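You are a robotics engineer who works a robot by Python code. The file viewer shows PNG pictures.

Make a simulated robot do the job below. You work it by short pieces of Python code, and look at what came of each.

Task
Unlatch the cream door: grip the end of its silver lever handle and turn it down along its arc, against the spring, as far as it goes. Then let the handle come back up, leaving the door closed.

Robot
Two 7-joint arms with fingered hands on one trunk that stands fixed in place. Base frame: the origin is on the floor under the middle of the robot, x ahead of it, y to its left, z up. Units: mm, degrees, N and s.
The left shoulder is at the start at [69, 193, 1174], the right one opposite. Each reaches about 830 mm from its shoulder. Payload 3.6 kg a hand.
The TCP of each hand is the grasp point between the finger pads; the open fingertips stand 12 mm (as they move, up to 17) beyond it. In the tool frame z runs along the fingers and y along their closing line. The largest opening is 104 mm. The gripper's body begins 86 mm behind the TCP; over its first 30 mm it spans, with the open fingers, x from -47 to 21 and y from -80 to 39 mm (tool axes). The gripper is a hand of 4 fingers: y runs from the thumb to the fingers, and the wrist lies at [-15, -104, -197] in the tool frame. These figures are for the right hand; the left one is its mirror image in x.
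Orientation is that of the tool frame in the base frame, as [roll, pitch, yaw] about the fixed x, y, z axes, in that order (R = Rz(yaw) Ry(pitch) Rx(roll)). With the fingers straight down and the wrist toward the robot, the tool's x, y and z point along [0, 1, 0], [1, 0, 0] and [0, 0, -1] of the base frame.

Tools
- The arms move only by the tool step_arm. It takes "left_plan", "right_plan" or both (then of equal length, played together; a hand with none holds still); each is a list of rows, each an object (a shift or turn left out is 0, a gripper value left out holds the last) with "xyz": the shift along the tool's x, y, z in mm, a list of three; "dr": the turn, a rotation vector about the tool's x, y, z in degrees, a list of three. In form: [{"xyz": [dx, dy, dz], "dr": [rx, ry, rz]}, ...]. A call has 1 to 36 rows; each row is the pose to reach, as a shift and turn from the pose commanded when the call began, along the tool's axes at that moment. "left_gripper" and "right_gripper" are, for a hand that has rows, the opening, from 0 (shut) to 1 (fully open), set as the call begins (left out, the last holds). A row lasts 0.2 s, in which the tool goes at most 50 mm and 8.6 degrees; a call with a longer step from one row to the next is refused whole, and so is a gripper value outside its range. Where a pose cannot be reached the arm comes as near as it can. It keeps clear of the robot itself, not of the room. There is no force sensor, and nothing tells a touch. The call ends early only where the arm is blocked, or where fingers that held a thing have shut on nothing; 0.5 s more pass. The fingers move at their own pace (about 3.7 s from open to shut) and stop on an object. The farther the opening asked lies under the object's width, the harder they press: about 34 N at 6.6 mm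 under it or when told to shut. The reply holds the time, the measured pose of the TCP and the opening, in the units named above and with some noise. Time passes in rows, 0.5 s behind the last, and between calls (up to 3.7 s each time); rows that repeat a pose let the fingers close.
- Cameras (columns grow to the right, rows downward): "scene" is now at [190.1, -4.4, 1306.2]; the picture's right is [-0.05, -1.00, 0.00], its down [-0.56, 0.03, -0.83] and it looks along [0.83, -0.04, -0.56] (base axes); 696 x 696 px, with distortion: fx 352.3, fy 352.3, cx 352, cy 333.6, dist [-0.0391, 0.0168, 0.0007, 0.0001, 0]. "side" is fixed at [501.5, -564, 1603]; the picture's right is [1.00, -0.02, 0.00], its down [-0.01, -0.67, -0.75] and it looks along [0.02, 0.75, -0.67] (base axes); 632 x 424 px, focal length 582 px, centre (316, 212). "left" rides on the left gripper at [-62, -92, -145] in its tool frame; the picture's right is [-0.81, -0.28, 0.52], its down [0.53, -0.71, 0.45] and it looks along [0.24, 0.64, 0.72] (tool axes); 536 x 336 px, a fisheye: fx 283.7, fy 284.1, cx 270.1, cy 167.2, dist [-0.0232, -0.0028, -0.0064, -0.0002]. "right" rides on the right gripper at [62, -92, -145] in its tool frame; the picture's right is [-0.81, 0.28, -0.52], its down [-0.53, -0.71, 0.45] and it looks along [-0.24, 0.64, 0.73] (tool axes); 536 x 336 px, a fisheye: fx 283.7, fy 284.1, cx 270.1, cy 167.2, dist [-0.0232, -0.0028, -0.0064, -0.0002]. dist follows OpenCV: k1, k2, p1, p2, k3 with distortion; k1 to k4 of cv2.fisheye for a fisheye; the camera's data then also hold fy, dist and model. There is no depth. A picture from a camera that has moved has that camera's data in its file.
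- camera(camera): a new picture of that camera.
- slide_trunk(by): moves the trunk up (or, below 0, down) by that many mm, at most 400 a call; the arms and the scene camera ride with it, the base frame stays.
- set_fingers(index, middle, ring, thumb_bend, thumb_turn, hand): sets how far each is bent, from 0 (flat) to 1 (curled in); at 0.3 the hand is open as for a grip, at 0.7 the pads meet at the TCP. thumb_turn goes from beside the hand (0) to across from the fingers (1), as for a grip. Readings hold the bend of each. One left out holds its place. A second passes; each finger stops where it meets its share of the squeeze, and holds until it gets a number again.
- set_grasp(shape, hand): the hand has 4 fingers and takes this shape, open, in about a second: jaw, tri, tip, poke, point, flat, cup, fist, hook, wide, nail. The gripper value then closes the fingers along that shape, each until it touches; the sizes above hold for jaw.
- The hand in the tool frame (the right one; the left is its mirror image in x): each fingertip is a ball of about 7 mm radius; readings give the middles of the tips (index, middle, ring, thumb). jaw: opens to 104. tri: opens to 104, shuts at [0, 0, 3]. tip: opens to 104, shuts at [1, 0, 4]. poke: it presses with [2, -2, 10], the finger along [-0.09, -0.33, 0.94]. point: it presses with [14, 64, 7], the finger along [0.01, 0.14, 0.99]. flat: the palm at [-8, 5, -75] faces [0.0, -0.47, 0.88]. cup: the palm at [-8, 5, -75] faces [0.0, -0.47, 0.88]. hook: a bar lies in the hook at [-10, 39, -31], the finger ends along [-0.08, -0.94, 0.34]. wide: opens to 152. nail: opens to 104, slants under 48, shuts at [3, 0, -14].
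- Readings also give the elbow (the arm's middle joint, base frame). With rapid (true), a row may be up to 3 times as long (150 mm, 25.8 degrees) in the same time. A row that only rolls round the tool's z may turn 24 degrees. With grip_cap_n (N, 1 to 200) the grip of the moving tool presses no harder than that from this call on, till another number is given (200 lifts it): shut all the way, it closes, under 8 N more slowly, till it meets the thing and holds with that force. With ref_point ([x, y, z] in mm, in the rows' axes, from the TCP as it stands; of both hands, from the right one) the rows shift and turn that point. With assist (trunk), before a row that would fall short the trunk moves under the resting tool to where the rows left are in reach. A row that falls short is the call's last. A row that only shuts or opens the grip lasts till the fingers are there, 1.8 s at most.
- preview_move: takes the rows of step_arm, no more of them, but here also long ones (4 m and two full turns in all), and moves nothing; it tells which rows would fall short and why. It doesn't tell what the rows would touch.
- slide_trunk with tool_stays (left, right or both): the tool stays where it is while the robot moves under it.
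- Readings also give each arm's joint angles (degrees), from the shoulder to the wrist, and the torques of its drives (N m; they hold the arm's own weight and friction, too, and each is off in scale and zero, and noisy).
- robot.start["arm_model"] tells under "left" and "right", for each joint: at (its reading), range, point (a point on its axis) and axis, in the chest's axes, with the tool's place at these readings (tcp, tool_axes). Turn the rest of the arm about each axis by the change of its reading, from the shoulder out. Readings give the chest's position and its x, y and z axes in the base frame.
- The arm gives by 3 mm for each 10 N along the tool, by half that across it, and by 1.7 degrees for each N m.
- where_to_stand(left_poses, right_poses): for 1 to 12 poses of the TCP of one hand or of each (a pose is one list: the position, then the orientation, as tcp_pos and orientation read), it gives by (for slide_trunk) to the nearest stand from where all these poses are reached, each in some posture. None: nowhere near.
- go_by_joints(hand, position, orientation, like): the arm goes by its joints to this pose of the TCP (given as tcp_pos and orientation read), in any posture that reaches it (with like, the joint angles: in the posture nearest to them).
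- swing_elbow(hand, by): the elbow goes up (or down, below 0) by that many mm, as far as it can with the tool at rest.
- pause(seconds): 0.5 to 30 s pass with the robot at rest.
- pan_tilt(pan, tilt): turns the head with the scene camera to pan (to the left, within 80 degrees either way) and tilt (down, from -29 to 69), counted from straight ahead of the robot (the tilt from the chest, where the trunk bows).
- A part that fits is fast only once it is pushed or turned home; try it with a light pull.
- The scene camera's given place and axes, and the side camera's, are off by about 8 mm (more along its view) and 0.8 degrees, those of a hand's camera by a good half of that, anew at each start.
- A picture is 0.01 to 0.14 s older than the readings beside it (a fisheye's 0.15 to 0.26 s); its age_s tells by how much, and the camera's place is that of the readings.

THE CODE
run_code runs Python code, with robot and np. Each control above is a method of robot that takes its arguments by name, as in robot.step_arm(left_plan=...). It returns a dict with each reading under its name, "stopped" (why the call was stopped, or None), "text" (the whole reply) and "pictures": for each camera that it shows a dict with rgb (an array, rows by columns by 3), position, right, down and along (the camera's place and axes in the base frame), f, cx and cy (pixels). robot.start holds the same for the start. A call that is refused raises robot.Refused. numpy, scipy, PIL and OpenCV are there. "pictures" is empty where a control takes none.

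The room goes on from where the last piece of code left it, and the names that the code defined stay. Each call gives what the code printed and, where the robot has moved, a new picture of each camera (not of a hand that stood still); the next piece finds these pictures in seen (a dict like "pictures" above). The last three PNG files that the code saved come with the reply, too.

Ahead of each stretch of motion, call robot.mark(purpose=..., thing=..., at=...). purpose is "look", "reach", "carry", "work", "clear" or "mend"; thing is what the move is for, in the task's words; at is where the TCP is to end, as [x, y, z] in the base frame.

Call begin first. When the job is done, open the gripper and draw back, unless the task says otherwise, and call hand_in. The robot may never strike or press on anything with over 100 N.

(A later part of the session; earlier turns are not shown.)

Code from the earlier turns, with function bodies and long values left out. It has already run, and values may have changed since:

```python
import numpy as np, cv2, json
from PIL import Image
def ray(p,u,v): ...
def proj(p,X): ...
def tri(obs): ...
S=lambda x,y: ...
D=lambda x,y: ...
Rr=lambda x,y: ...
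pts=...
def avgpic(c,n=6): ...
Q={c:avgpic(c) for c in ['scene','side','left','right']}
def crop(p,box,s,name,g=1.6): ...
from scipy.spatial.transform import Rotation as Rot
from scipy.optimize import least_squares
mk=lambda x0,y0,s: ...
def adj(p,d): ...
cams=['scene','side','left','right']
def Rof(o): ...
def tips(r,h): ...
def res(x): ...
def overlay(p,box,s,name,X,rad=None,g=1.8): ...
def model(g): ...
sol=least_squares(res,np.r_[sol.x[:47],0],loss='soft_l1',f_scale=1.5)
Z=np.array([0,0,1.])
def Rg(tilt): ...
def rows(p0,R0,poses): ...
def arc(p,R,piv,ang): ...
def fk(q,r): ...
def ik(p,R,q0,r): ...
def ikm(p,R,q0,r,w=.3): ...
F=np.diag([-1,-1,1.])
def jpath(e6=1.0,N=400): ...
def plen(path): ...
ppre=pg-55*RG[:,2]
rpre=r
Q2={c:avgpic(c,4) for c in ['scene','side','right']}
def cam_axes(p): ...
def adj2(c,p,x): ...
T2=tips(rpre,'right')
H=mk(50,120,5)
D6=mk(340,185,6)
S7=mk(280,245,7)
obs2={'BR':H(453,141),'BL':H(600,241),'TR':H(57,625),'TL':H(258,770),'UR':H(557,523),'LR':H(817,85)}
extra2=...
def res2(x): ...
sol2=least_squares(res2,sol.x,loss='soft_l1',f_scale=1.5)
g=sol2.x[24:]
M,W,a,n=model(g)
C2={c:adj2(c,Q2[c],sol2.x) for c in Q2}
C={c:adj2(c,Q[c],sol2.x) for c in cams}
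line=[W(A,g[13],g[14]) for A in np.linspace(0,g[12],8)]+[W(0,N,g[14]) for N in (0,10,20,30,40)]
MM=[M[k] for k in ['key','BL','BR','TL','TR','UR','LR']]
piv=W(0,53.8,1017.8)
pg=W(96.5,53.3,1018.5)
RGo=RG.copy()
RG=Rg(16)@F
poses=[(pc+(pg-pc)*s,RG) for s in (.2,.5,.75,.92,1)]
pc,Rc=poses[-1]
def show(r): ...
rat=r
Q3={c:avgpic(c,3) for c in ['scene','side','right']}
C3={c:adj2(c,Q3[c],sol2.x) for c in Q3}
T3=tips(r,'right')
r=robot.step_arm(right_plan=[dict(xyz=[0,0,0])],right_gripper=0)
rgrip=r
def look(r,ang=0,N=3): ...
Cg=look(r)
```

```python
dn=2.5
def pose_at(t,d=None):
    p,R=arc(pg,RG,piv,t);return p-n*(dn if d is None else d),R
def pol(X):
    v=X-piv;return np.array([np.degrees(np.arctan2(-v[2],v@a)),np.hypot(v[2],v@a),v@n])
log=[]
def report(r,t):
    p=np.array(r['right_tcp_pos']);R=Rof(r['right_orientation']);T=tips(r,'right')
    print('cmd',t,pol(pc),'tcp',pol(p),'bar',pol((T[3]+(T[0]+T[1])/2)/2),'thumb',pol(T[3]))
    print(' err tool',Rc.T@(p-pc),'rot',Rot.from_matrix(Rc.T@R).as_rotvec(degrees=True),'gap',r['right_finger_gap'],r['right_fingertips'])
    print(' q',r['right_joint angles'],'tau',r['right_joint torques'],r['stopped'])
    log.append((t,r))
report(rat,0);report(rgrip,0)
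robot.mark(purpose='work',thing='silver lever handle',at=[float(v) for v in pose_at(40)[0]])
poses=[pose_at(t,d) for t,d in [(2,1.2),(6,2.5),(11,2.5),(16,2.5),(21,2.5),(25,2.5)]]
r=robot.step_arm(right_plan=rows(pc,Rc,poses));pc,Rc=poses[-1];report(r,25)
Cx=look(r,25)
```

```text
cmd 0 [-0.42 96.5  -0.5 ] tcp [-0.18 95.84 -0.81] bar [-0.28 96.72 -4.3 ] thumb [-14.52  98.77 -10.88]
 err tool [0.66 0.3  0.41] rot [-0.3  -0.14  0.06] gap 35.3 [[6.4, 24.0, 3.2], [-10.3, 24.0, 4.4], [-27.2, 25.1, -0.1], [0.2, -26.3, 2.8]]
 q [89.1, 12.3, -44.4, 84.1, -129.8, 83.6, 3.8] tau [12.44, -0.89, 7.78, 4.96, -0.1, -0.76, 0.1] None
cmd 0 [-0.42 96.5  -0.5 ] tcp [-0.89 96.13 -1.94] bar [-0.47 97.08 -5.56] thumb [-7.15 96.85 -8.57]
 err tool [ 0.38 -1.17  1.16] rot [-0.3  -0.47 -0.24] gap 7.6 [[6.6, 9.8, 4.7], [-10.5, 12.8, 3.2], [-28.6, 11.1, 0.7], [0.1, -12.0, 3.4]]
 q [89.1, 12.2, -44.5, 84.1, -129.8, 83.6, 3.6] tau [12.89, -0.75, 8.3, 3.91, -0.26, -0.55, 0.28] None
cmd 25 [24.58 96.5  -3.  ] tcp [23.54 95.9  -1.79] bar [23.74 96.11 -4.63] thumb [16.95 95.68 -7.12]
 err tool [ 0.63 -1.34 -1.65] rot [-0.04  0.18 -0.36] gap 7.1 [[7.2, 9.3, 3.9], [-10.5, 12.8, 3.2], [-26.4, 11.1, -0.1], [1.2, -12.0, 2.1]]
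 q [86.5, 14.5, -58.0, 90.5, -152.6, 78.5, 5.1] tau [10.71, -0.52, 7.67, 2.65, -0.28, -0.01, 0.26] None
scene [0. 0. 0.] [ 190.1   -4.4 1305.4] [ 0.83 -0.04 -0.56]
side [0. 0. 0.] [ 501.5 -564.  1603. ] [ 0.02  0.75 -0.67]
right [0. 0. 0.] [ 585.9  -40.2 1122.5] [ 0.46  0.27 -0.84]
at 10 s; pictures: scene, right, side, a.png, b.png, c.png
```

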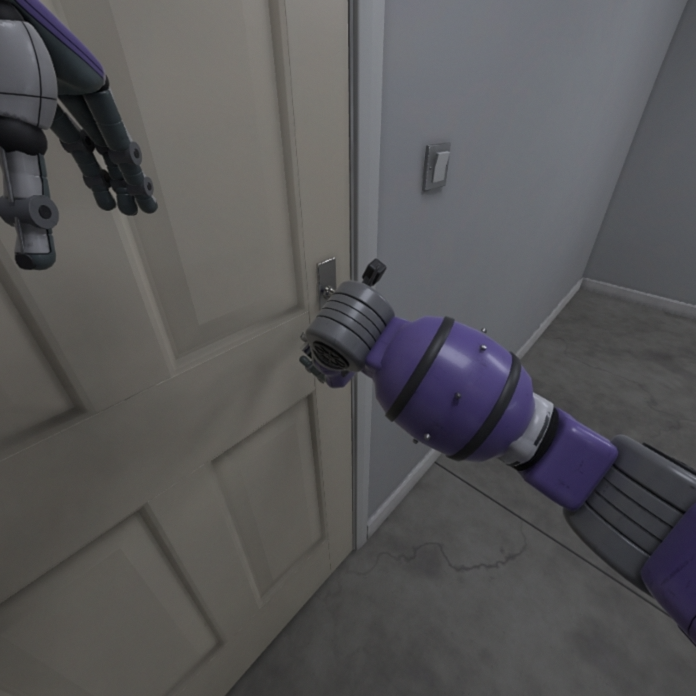

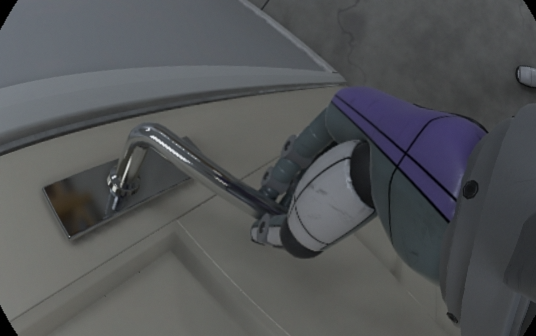

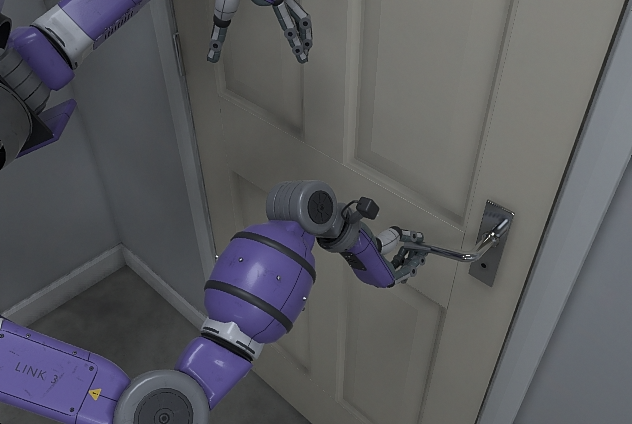

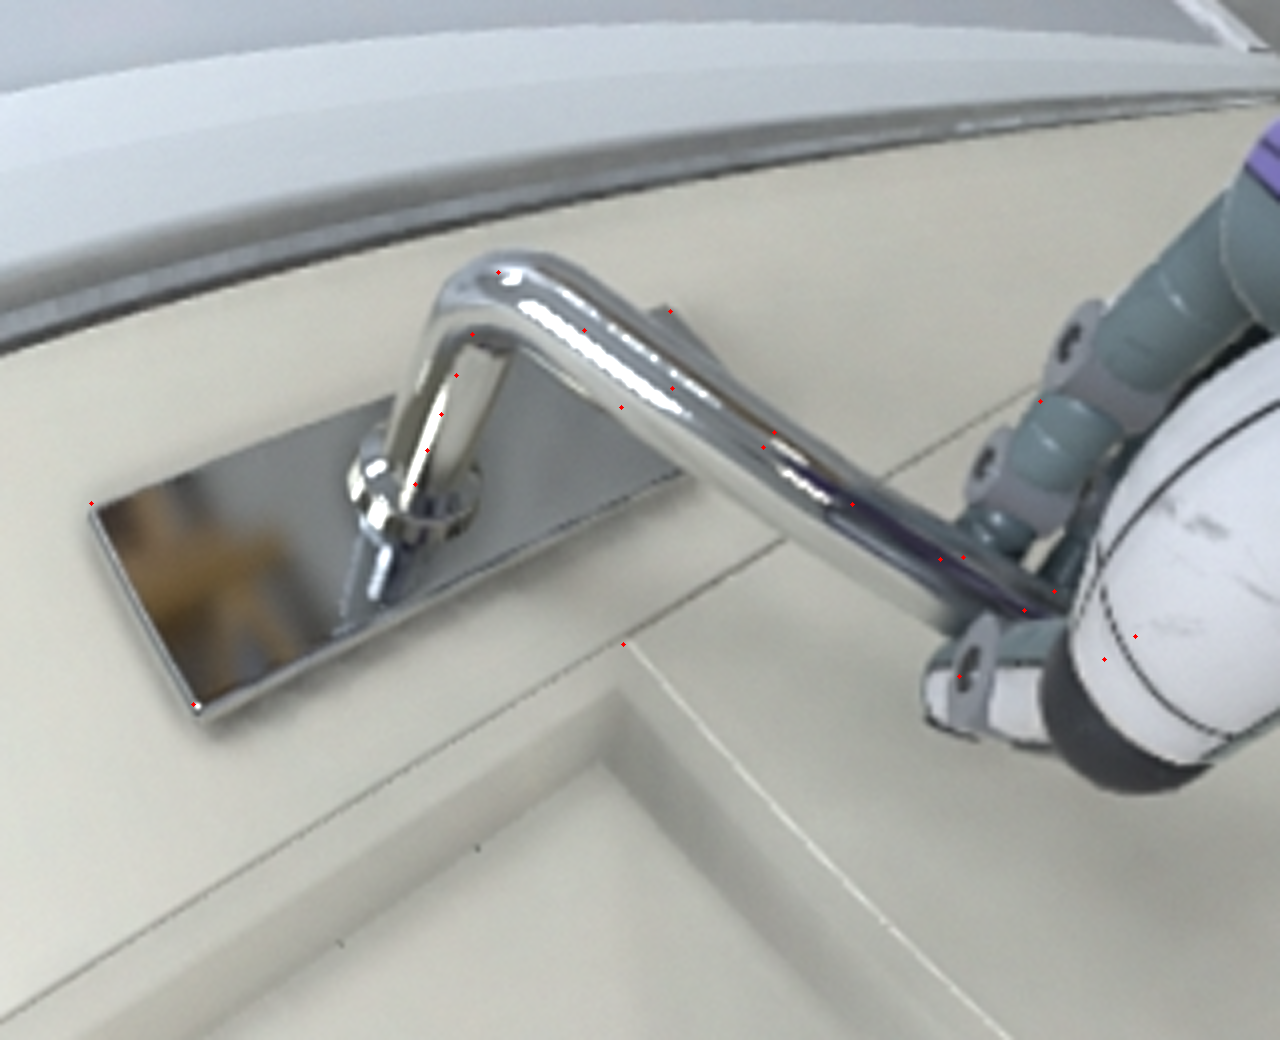

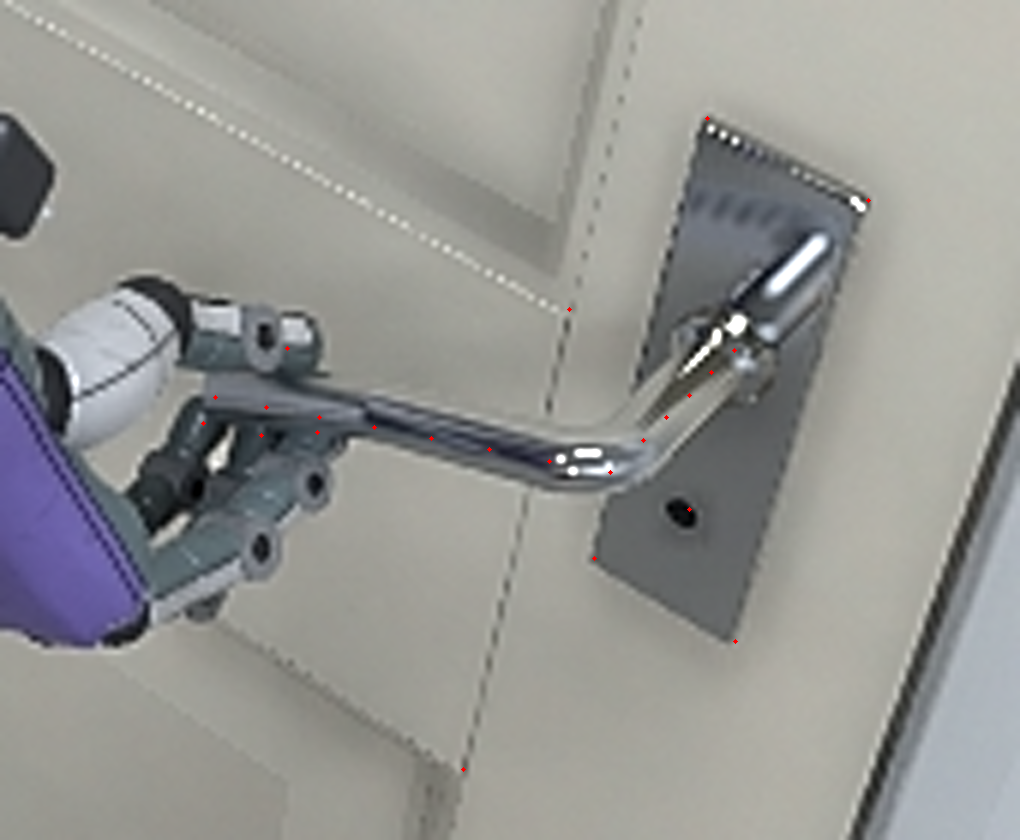

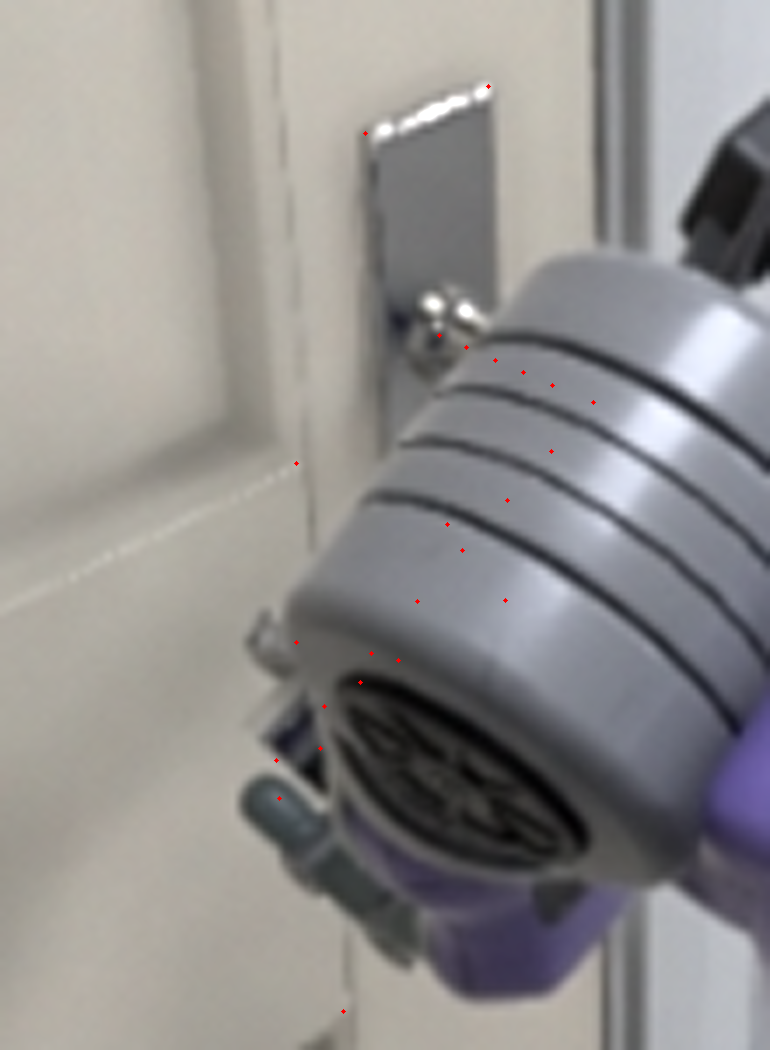

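```python
def keyuv(p):
    u,v=proj(C['side'],M['key'])[0];x0,y0=int(u)-6,int(v)-5
    im=np.asarray(p['rgb'],float).mean(2)[y0:y0+12,x0:x0+12];w=np.clip(np.median(im)*.85-im,0,None)
    yy,xx=np.mgrid[:12,:12];return np.array([x0+(w*xx).sum()/w.sum(),y0+(w*yy).sum()/w.sum()])
k0=keyuv(Q['side']);dk=proj(C['side'],M['key']+n)[0]-proj(C['side'],M['key'])[0]
door=lambda p:float((keyuv(p)-k0)@dk/(dk@dk))
print('door out mm',door(C3['side']),door(Cg['side']),door(Cx['side']))
t=25
while t<57:
    poses=[pose_at(t+2),pose_at(t+4)];t+=4
    r=robot.step_arm(right_plan=rows(pc,Rc,poses));pc,Rc=poses[-1];report(r,t)
    lag=pol(pc)[0]-pol(np.array(r['right_tcp_pos']))[0]
    d=door(robot.camera(camera='side')['pictures']['side']);print(' lag',lag,'door',d)
    if lag>1.9 or r['stopped'] or abs(r['right_finger_gap']-7.3)>2 or r['right_fingertips'][3][1]<-13.6 or d>4:break
Cx=look(r,t-lag)
```

```text
door out mm 0.06877926109713571 1.854585383533654 1.6229641715861078
cmd 29 [28.58 96.5  -3.  ] tcp [27.07 95.8  -2.7 ] bar [27.27 96.02 -5.55] thumb [20.47 95.68 -8.01]
 err tool [ 0.76 -2.34 -0.98] rot [ 0.1  -0.1  -0.34] gap 7.5 [[7.2, 9.3, 3.9], [-10.5, 12.8, 3.2], [-27.1, 9.6, 0.2], [1.2, -12.0, 2.1]]
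 q [86.8, 15.1, -61.0, 90.5, -155.7, 77.0, 5.9] tau [10.34, -0.58, 7.1, 3.34, -0.09, 0.11, 0.25] None
 lag 1.5117200770518764 door 1.333159601197092
cmd 33 [32.58 96.5  -3.  ] tcp [31.05 96.35 -2.49] bar [31.1  96.7  -5.33] thumb [24.49 96.24 -7.82]
 err tool [ 0.2  -2.33 -1.2 ] rot [-0.04  0.02 -0.41] gap 7.5 [[7.2, 9.3, 3.9], [-11.0, 11.8, 2.9], [-27.1, 9.6, 0.2], [1.2, -12.0, 2.1]]
 q [88.9, 16.3, -66.5, 90.5, -157.8, 75.4, 9.0] tau [10.43, -0.3, 6.96, 1.92, 0.1, 0.04, 0.15] None
 lag 1.5323534756636619 door 1.6119002603631942
cmd 37 [36.58 96.5  -3.  ] tcp [34.65 95.87 -2.06] bar [34.72 96.73 -4.7 ] thumb [28.05 95.89 -7.37]
 err tool [ 0.71 -2.85 -1.8 ] rot [ 0.11 -0.25 -0.59] gap 7.7 [[5.2, 9.6, 3.2], [-11.0, 11.8, 2.9], [-27.3, 10.1, -0.7], [1.2, -12.0, 2.1]]
 q [90.9, 17.3, -71.8, 90.1, -160.0, 73.5, 11.5] tau [10.22, 0.05, 7.18, 1.87, 0.22, 0.11, 0.23] None
 lag 1.9389880100938441 door 1.441312284768879
scene [0. 0. 0.] [ 189.4   -4.3 1306.8] [ 0.83 -0.04 -0.56]
side [0. 0. 0.] [ 501.5 -564.  1603. ] [ 0.02  0.75 -0.67]
right [0. 0. 0.] [ 572.6  -27.8 1103.5] [ 0.58  0.16 -0.8 ]
at 12 s; pictures: scene, right, side, a.png, b.png, c.png
```

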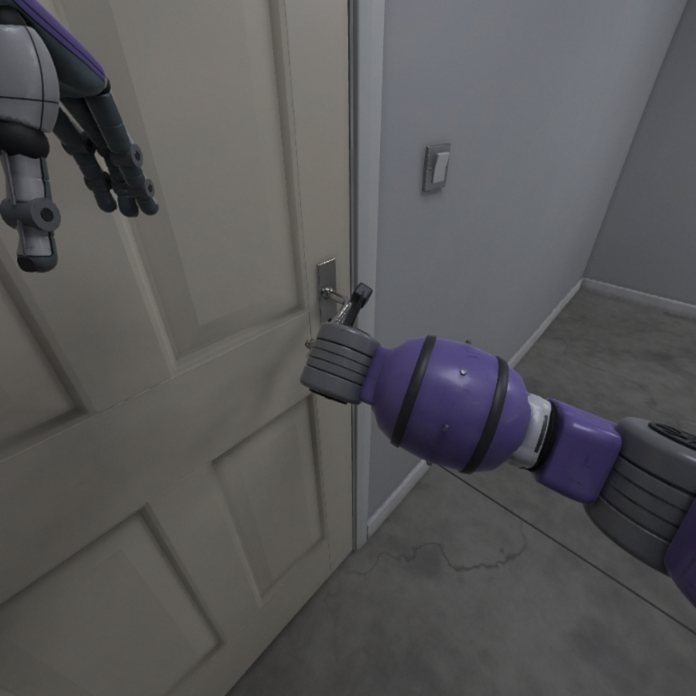

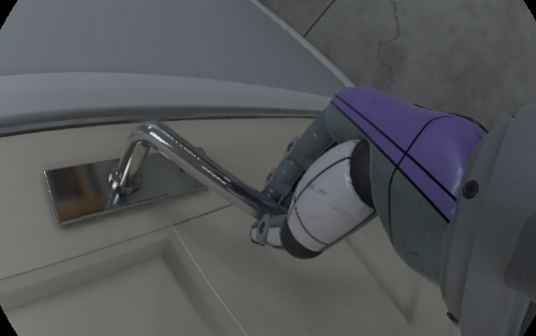

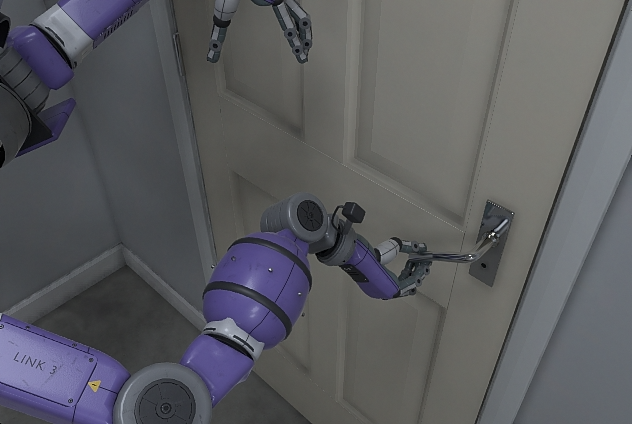

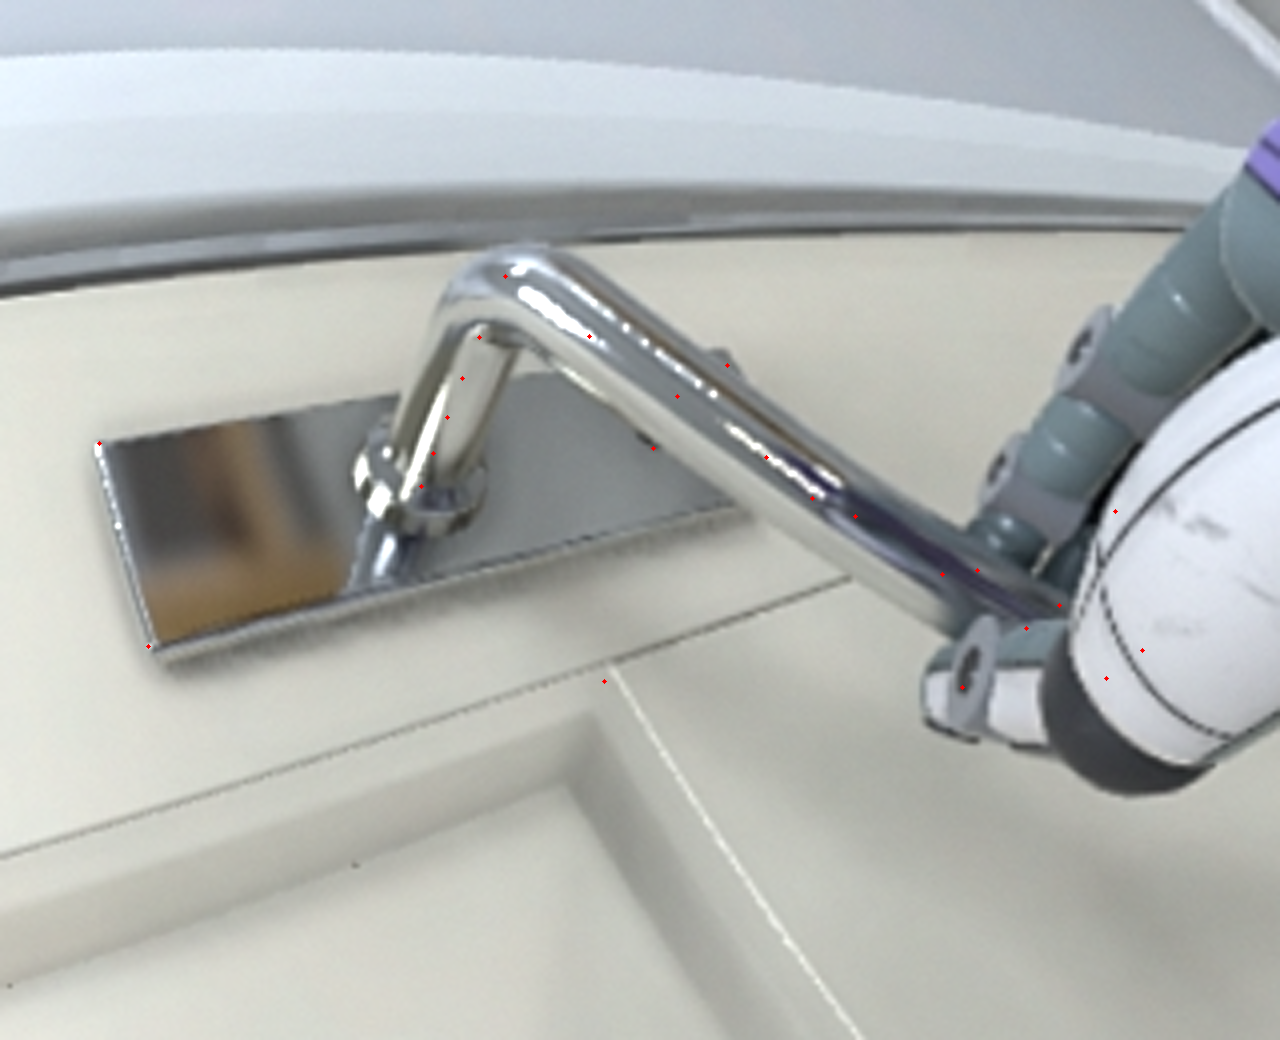

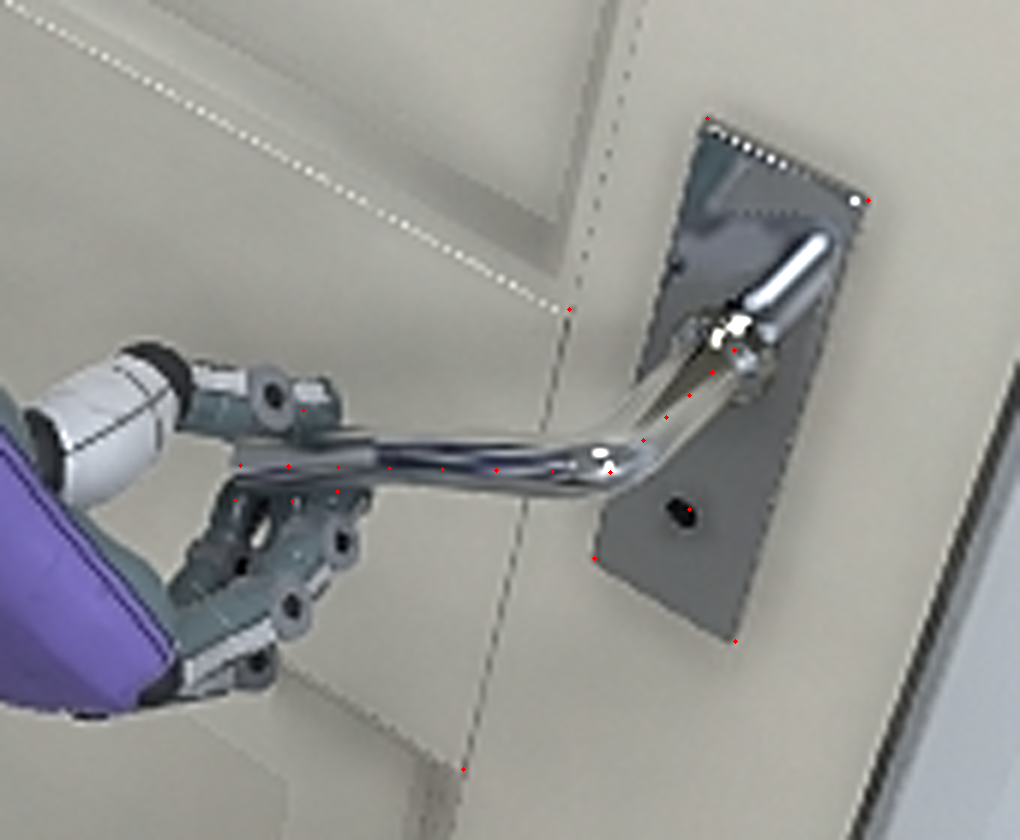

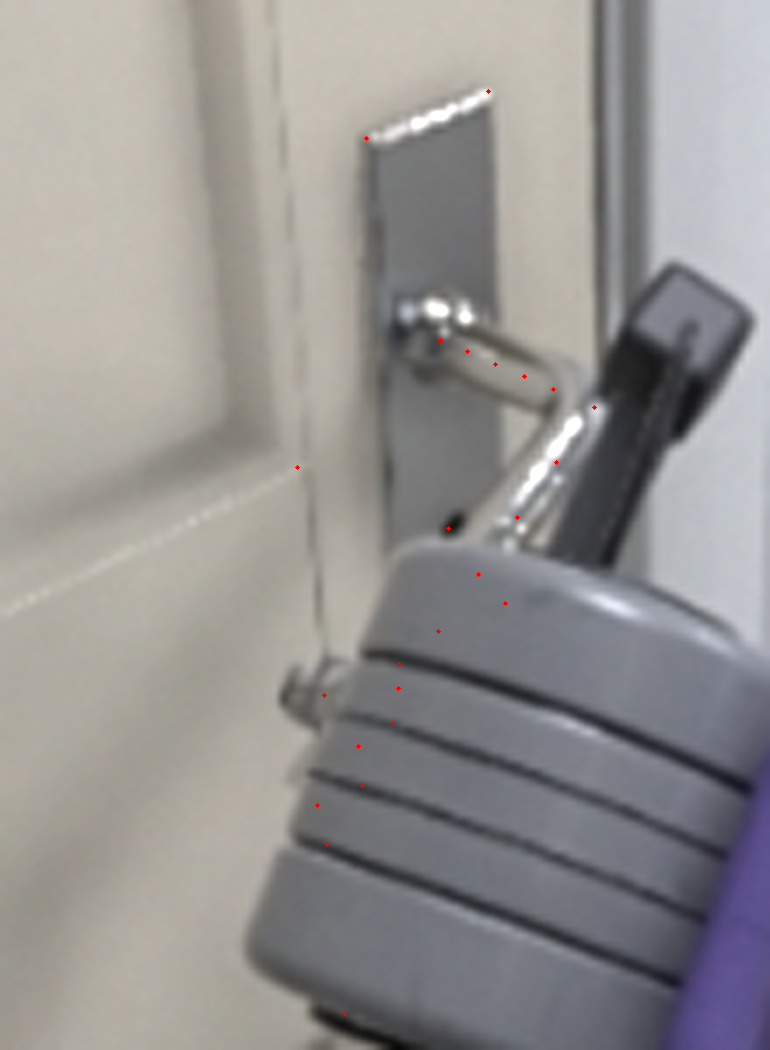

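```python
sides={37:Cx['side']};hands={37:Cx['right']}
while t<61:
    a0=pol(np.array(r['right_tcp_pos']))[0];tau0=r['right_joint torques'][0]
    poses=[pose_at(t+2),pose_at(t+4)];t+=4
    r=robot.step_arm(right_plan=rows(pc,Rc,poses));pc,Rc=poses[-1];report(r,t)
    a1=pol(np.array(r['right_tcp_pos']))[0];lag=pol(pc)[0]-a1
    sides[t]=robot.camera(camera='side')['pictures']['side'];hands[t]=robot.camera(camera='right')['pictures']['right']
    d=door(sides[t]);print(' lag',lag,'adv',a1-a0,'door',d)
    if a1-a0<3.0 or lag>3.2 or tau0-r['right_joint torques'][0]>2.5 or r['stopped'] or abs(r['right_finger_gap']-7.3)>2 or r['right_fingertips'][3][1]<-13.6 or d>4:break
Cx=look(r,t-lag)
```

```text
cmd 41 [40.58 96.5  -3.  ] tcp [39.47 95.66 -2.54] bar [39.43 96.84 -5.72] thumb [32.78 96.67 -8.93]
 err tool [ 0.88 -1.66 -0.95] rot [-0.16 -0.1  -0.24] gap 7.1 [[5.2, 9.6, 3.2], [-9.9, 11.7, 2.9], [-26.8, 10.0, 0.2], [0.0, -12.6, 3.0]]
 q [93.7, 17.9, -77.6, 89.7, -161.8, 72.7, 15.0] tau [9.78, -0.45, 6.77, 2.34, 0.36, 0.05, 0.13] None
 lag 1.1190521001092293 adv 4.819935909984629 door 2.248932335716302
cmd 45 [44.58 96.5  -3.  ] tcp [40.84 96.49 -3.67] bar [40.54 97.53 -6.65] thumb [34.41 97.12 -9.42]
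 err tool [ 0.26 -6.24 -1.09] rot [ 0.34  0.11 -0.18] gap 6.7 [[4.3, 8.7, 2.6], [-9.9, 9.8, 3.0], [-27.0, 8.5, -0.8], [0.8, -12.0, 2.6]]
 q [96.9, 18.0, -84.2, 89.2, -163.9, 71.5, 19.5] tau [8.87, 1.74, 5.75, -0.81, 0.59, 1.19, 0.06] None
 lag 3.743651482149879 adv 1.375400617959322 door 2.103385255520637
scene [0. 0. 0.] [ 189.2   -4.  1305.5] [ 0.83 -0.04 -0.56]
side [0. 0. 0.] [ 501.5 -564.  1603. ] [ 0.02  0.75 -0.67]
right [0. 0. 0.] [ 564.   -18.  1089.6] [ 0.66  0.08 -0.75]
at 14 s; pictures: scene, right, side, a.png, b.png, c.png
```

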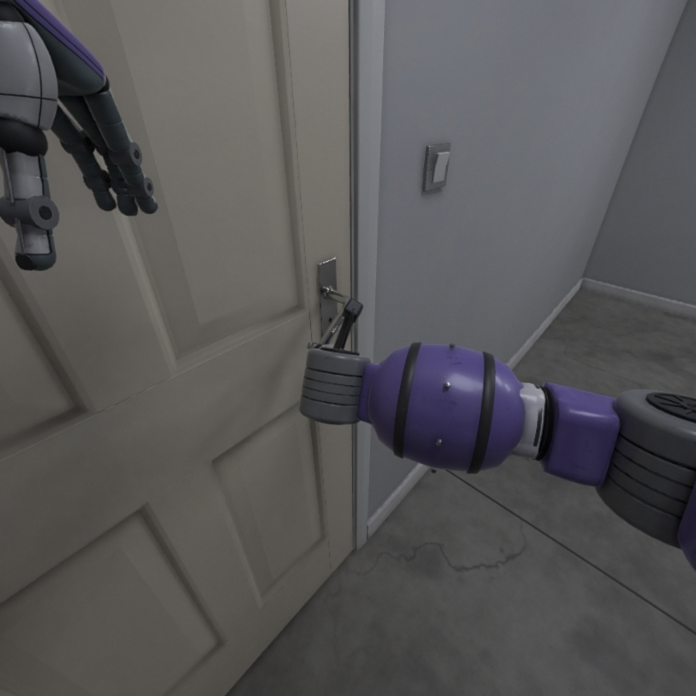

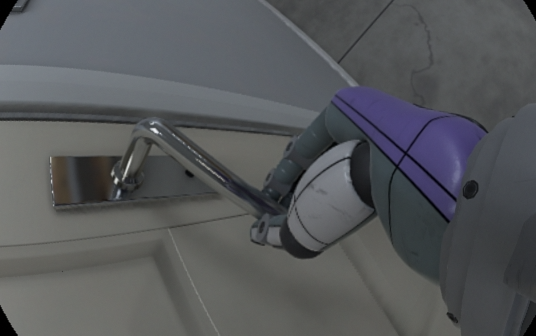

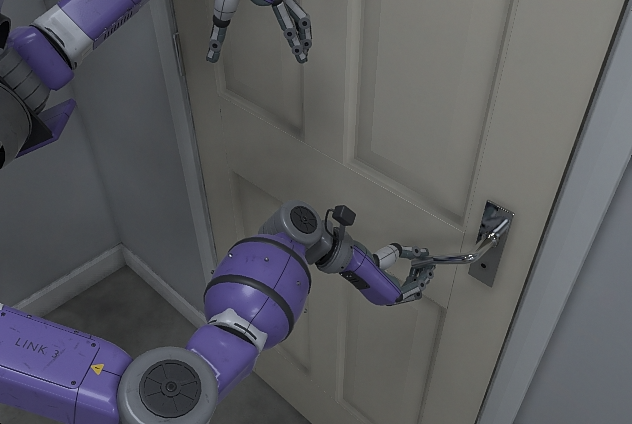

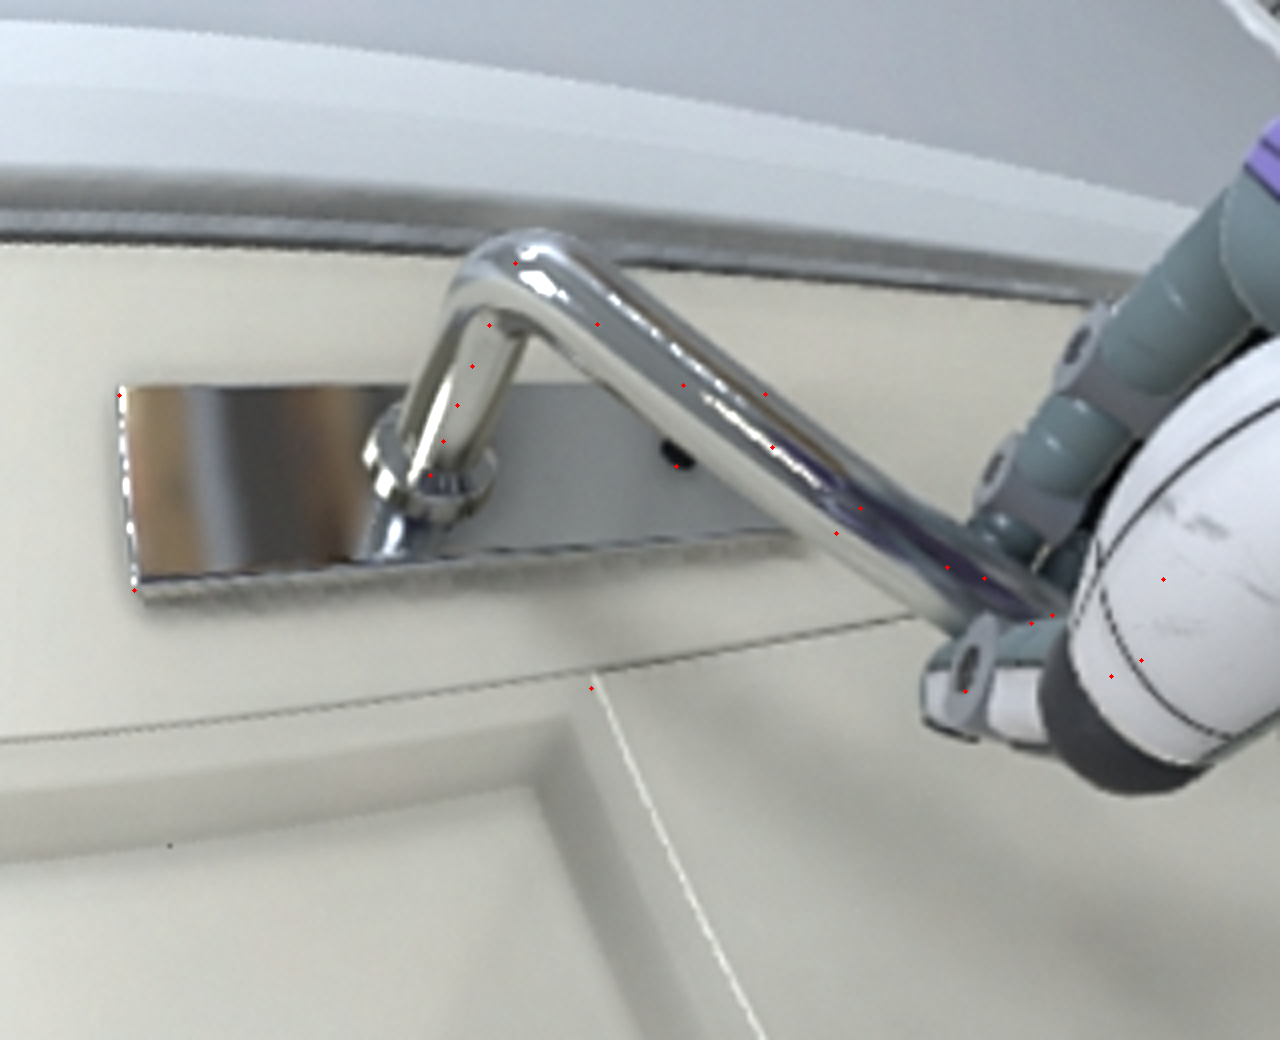

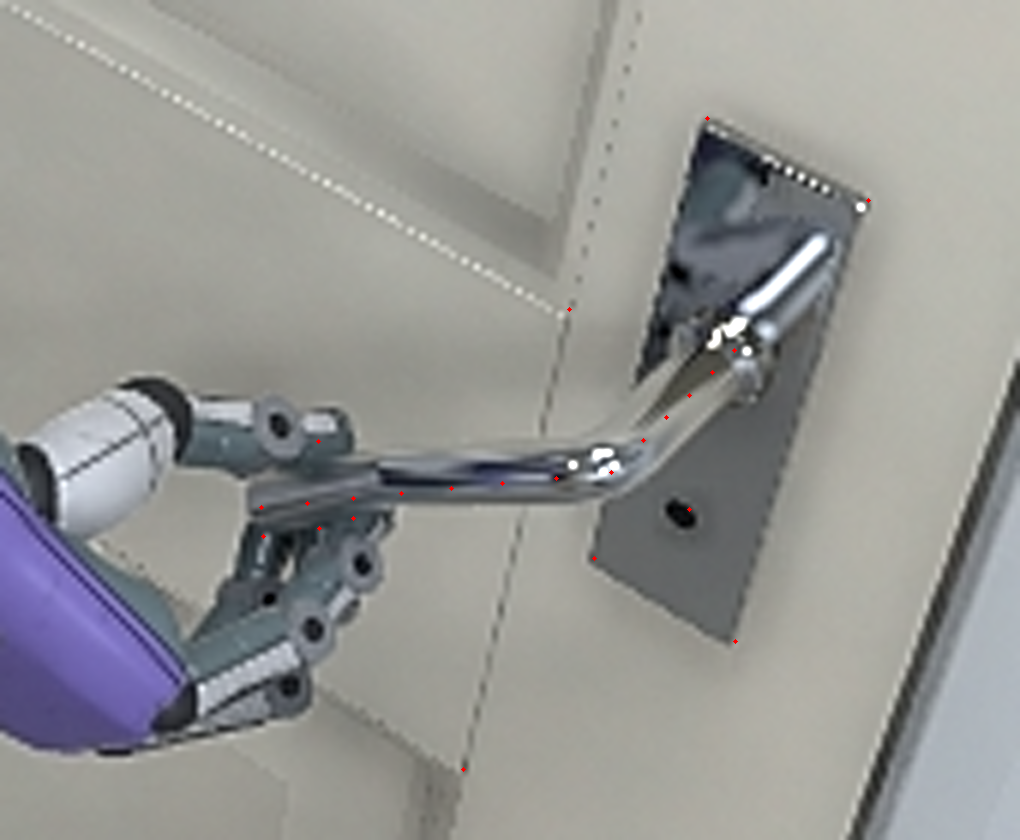

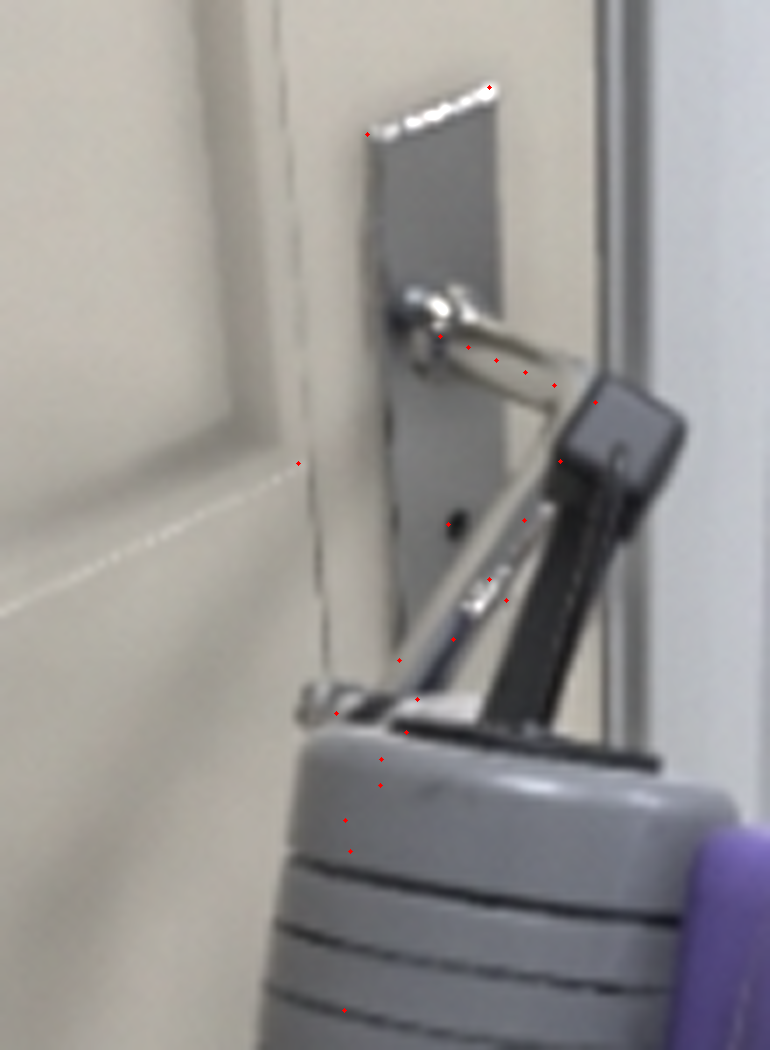

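```python
sides[45]=Cx['side']
def jac(r):
    p,R,ax,po=fk(r['right_joint angles'],r);return np.cross(ax,p-po).T/1000,ax.T,p,R
for (t0,r0),(t1,r1) in zip(log,log[1:]):
    Jv,Jw,p_,R_=jac(r1);dt=np.array(r1['right_joint torques'])-np.array(r0['right_joint torques'])
    wgt=1/np.array([.4,.4,.3,.4,.1,.1,.1]);Fv=np.linalg.lstsq(Jv.T*wgt[:,None],dt*wgt,rcond=None)[0]
    print(t0,t1,'dF tool',R_.T@Fv,'fk',pol(p_),'tcp',pol(np.array(r1['right_tcp_pos'])))
ims=[]
for k in (37,41,45):
    im=np.asarray(sides[k]['rgb'],np.float32)[235:285,395:505];ims.append(cv2.resize(im,None,fx=9,fy=9,interpolation=cv2.INTER_CUBIC))
Image.fromarray(np.clip(np.vstack(ims)*1.6,0,255).astype(np.uint8)).save('a.png')
from scipy.ndimage import map_coordinates
def prof(p):
    gim=np.asarray(p['rgb'],float).mean(2);th=np.arange(20,60,.25);d=door(p);out=[]
    for x in th:
        uv=proj(C['side'],[piv+n*d+rr*(a*np.cos(np.radians(x))-Z*np.sin(np.radians(x))) for rr in np.arange(56,68,1.)])
        out.append(map_coordinates(gim,[uv[:,1],uv[:,0]],order=1).mean())
    out=np.array(out);gr=np.gradient(out);i=np.argmin(out);j=np.where(out<out[-1]*.8)[0][-1]
    return th[i],th[j]
for k in (37,41,45):print(k,prof(sides[k]))
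print(robot.preview_move(right_plan=rows(pc,Rc,[pose_at(x) for x in (47,49,55,60)]))['text'])
```

```text
0 0 dF tool [ 0.87  0.08 -1.14] fk [-0.6  96.73 -1.89] tcp [-0.89 96.13 -1.94]
0 25 dF tool [-0.11  3.29  1.71] fk [23.53 95.47 -1.83] tcp [23.54 95.9  -1.79]
25 29 dF tool [-1.15 -0.27 -2.09] fk [27.02 96.43 -2.46] tcp [27.07 95.8  -2.7 ]
29 33 dF tool [0.12 1.68 3.88] fk [30.49 96.36 -2.39] tcp [31.05 96.35 -2.49]
33 37 dF tool [-0.11  0.17 -0.72] fk [34.14 94.82 -2.67] tcp [34.65 95.87 -2.06]
37 41 dF tool [-1.03 -0.41 -0.66] fk [39.46 95.08 -2.03] tcp [39.47 95.66 -2.54]
41 45 dF tool [0.9  5.67 1.18] fk [41.17 95.75 -3.4 ] tcp [40.84 96.49 -3.67]
37 (np.float64(33.5), np.float64(39.0))
41 (np.float64(36.5), np.float64(42.75))
45 (np.float64(38.0), np.float64(43.75))
every row is in reach
right fingertips at the last pose, as now bent (base frame): [[700.0, 7.0, 934.0], [695.0, 11.0, 920.0], [685.0, 16.0, 907.0], [690.0, 24.0, 940.0]]
at 14 s; pictures: scene, side, a.png
```

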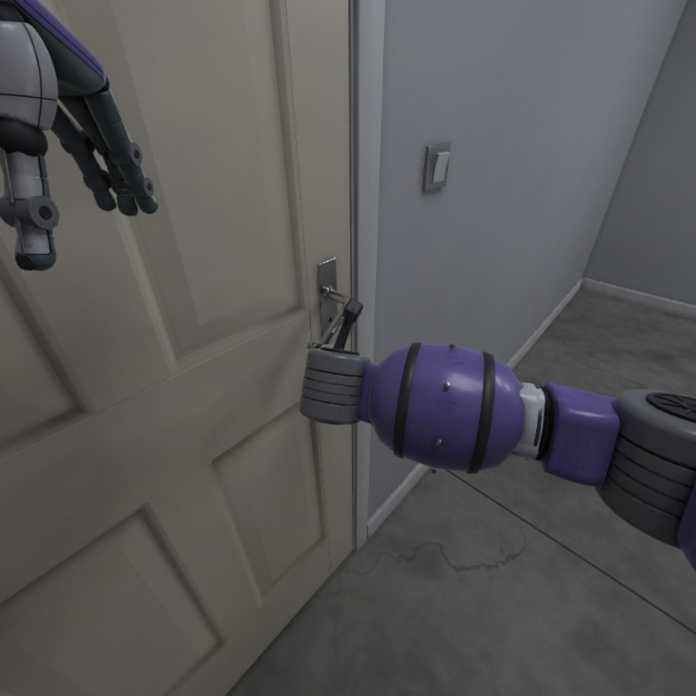

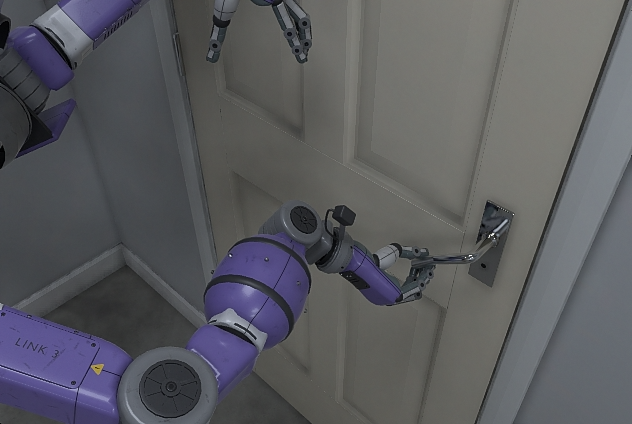

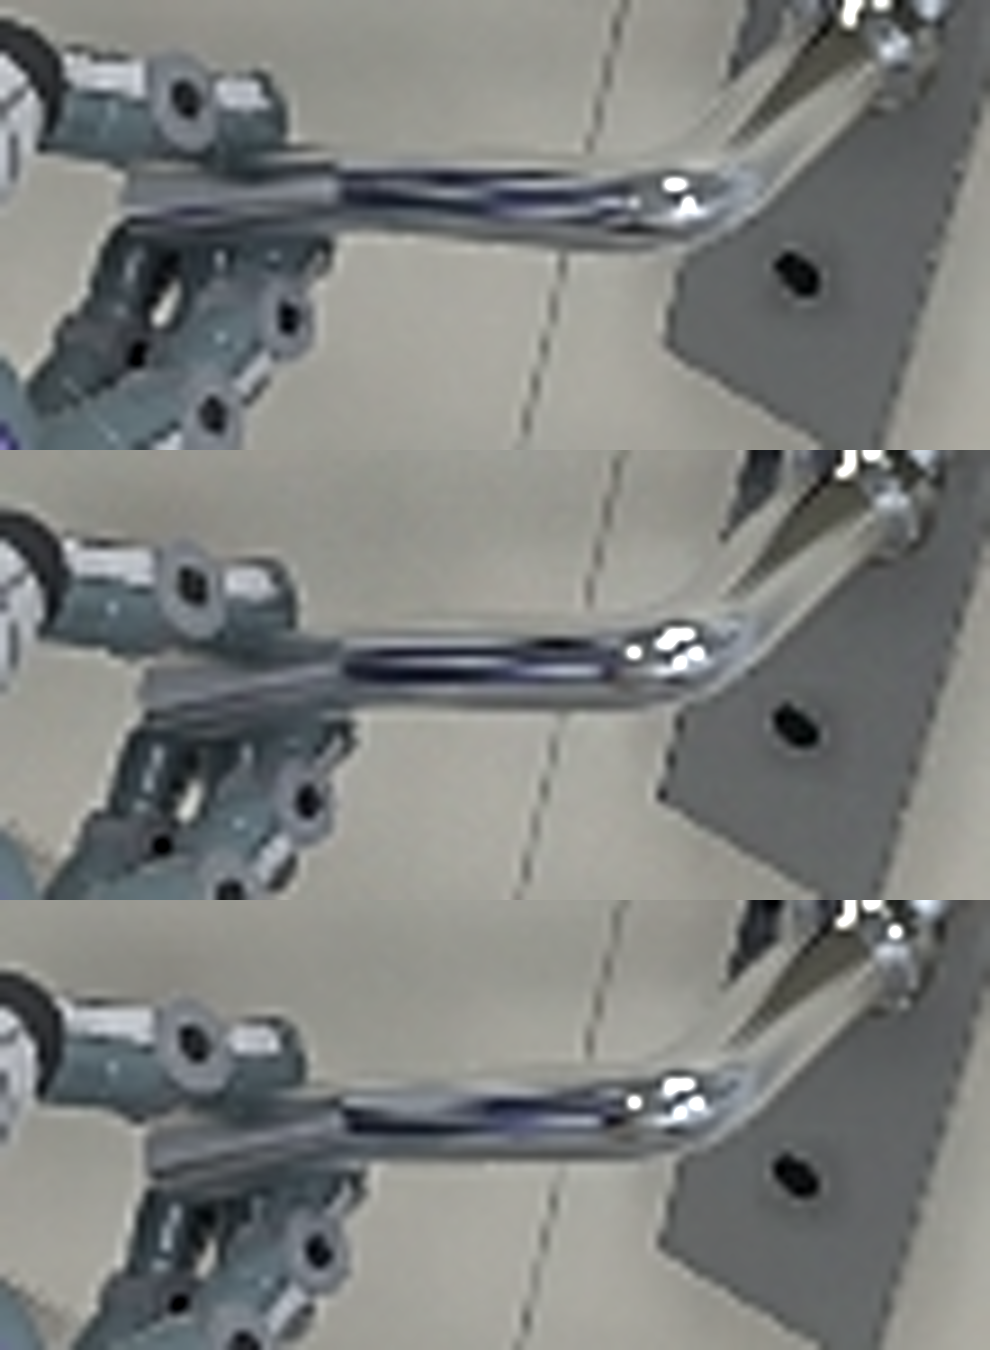

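```python
t=47.5;poses=[pose_at(46.3),pose_at(t)]
r=robot.step_arm(right_plan=rows(pc,Rc,poses));pc,Rc=poses[-1];report(r,t)
sides[t]=avgpic('side',3);print(prof(sides[t]),'door',door(sides[t]))
r0=log[-2][1];Jv,Jw,p_,R_=jac(r);dt=np.array(r['right_joint torques'])-np.array(r0['right_joint torques'])
print('dF',R_.T@np.linalg.lstsq(Jv.T*wgt[:,None],dt*wgt,rcond=None)[0])
ims=[cv2.resize(np.asarray(sides[k]['rgb'],np.float32)[235:285,395:505],None,fx=9,fy=9,interpolation=cv2.INTER_CUBIC) for k in (45,47.5)]
Image.fromarray(np.clip(np.vstack(ims)*1.6,0,255).astype(np.uint8)).save('a.png')
```

```text
cmd 47.5 [47.08 96.5  -3.  ] tcp [46.25 96.35 -2.96] bar [47.87 98.49 -1.69] thumb [46.54 98.05 -0.64]
 err tool [ 0.17 -1.34 -0.43] rot [-0.34  0.09  0.13] gap 3.7 [[6.0, 3.4, 1.7], [-11.2, 6.4, 0.7], [-26.5, 3.7, -1.7], [-1.7, 1.1, -2.1]]
 q [100.4, 18.0, -90.9, 88.3, -163.6, 70.4, 23.9] tau [11.49, -0.64, 8.75, 0.99, -0.27, -0.19, -0.1] None
side [0. 0. 0.] [ 501.5 -564.  1603. ] [ 0.02  0.75 -0.67]
(np.float64(56.75), np.float64(57.5)) door 2.873694640431689
dF [ 1.75 -5.63  4.49]
at 14 s; pictures: scene, right, side, a.png
```

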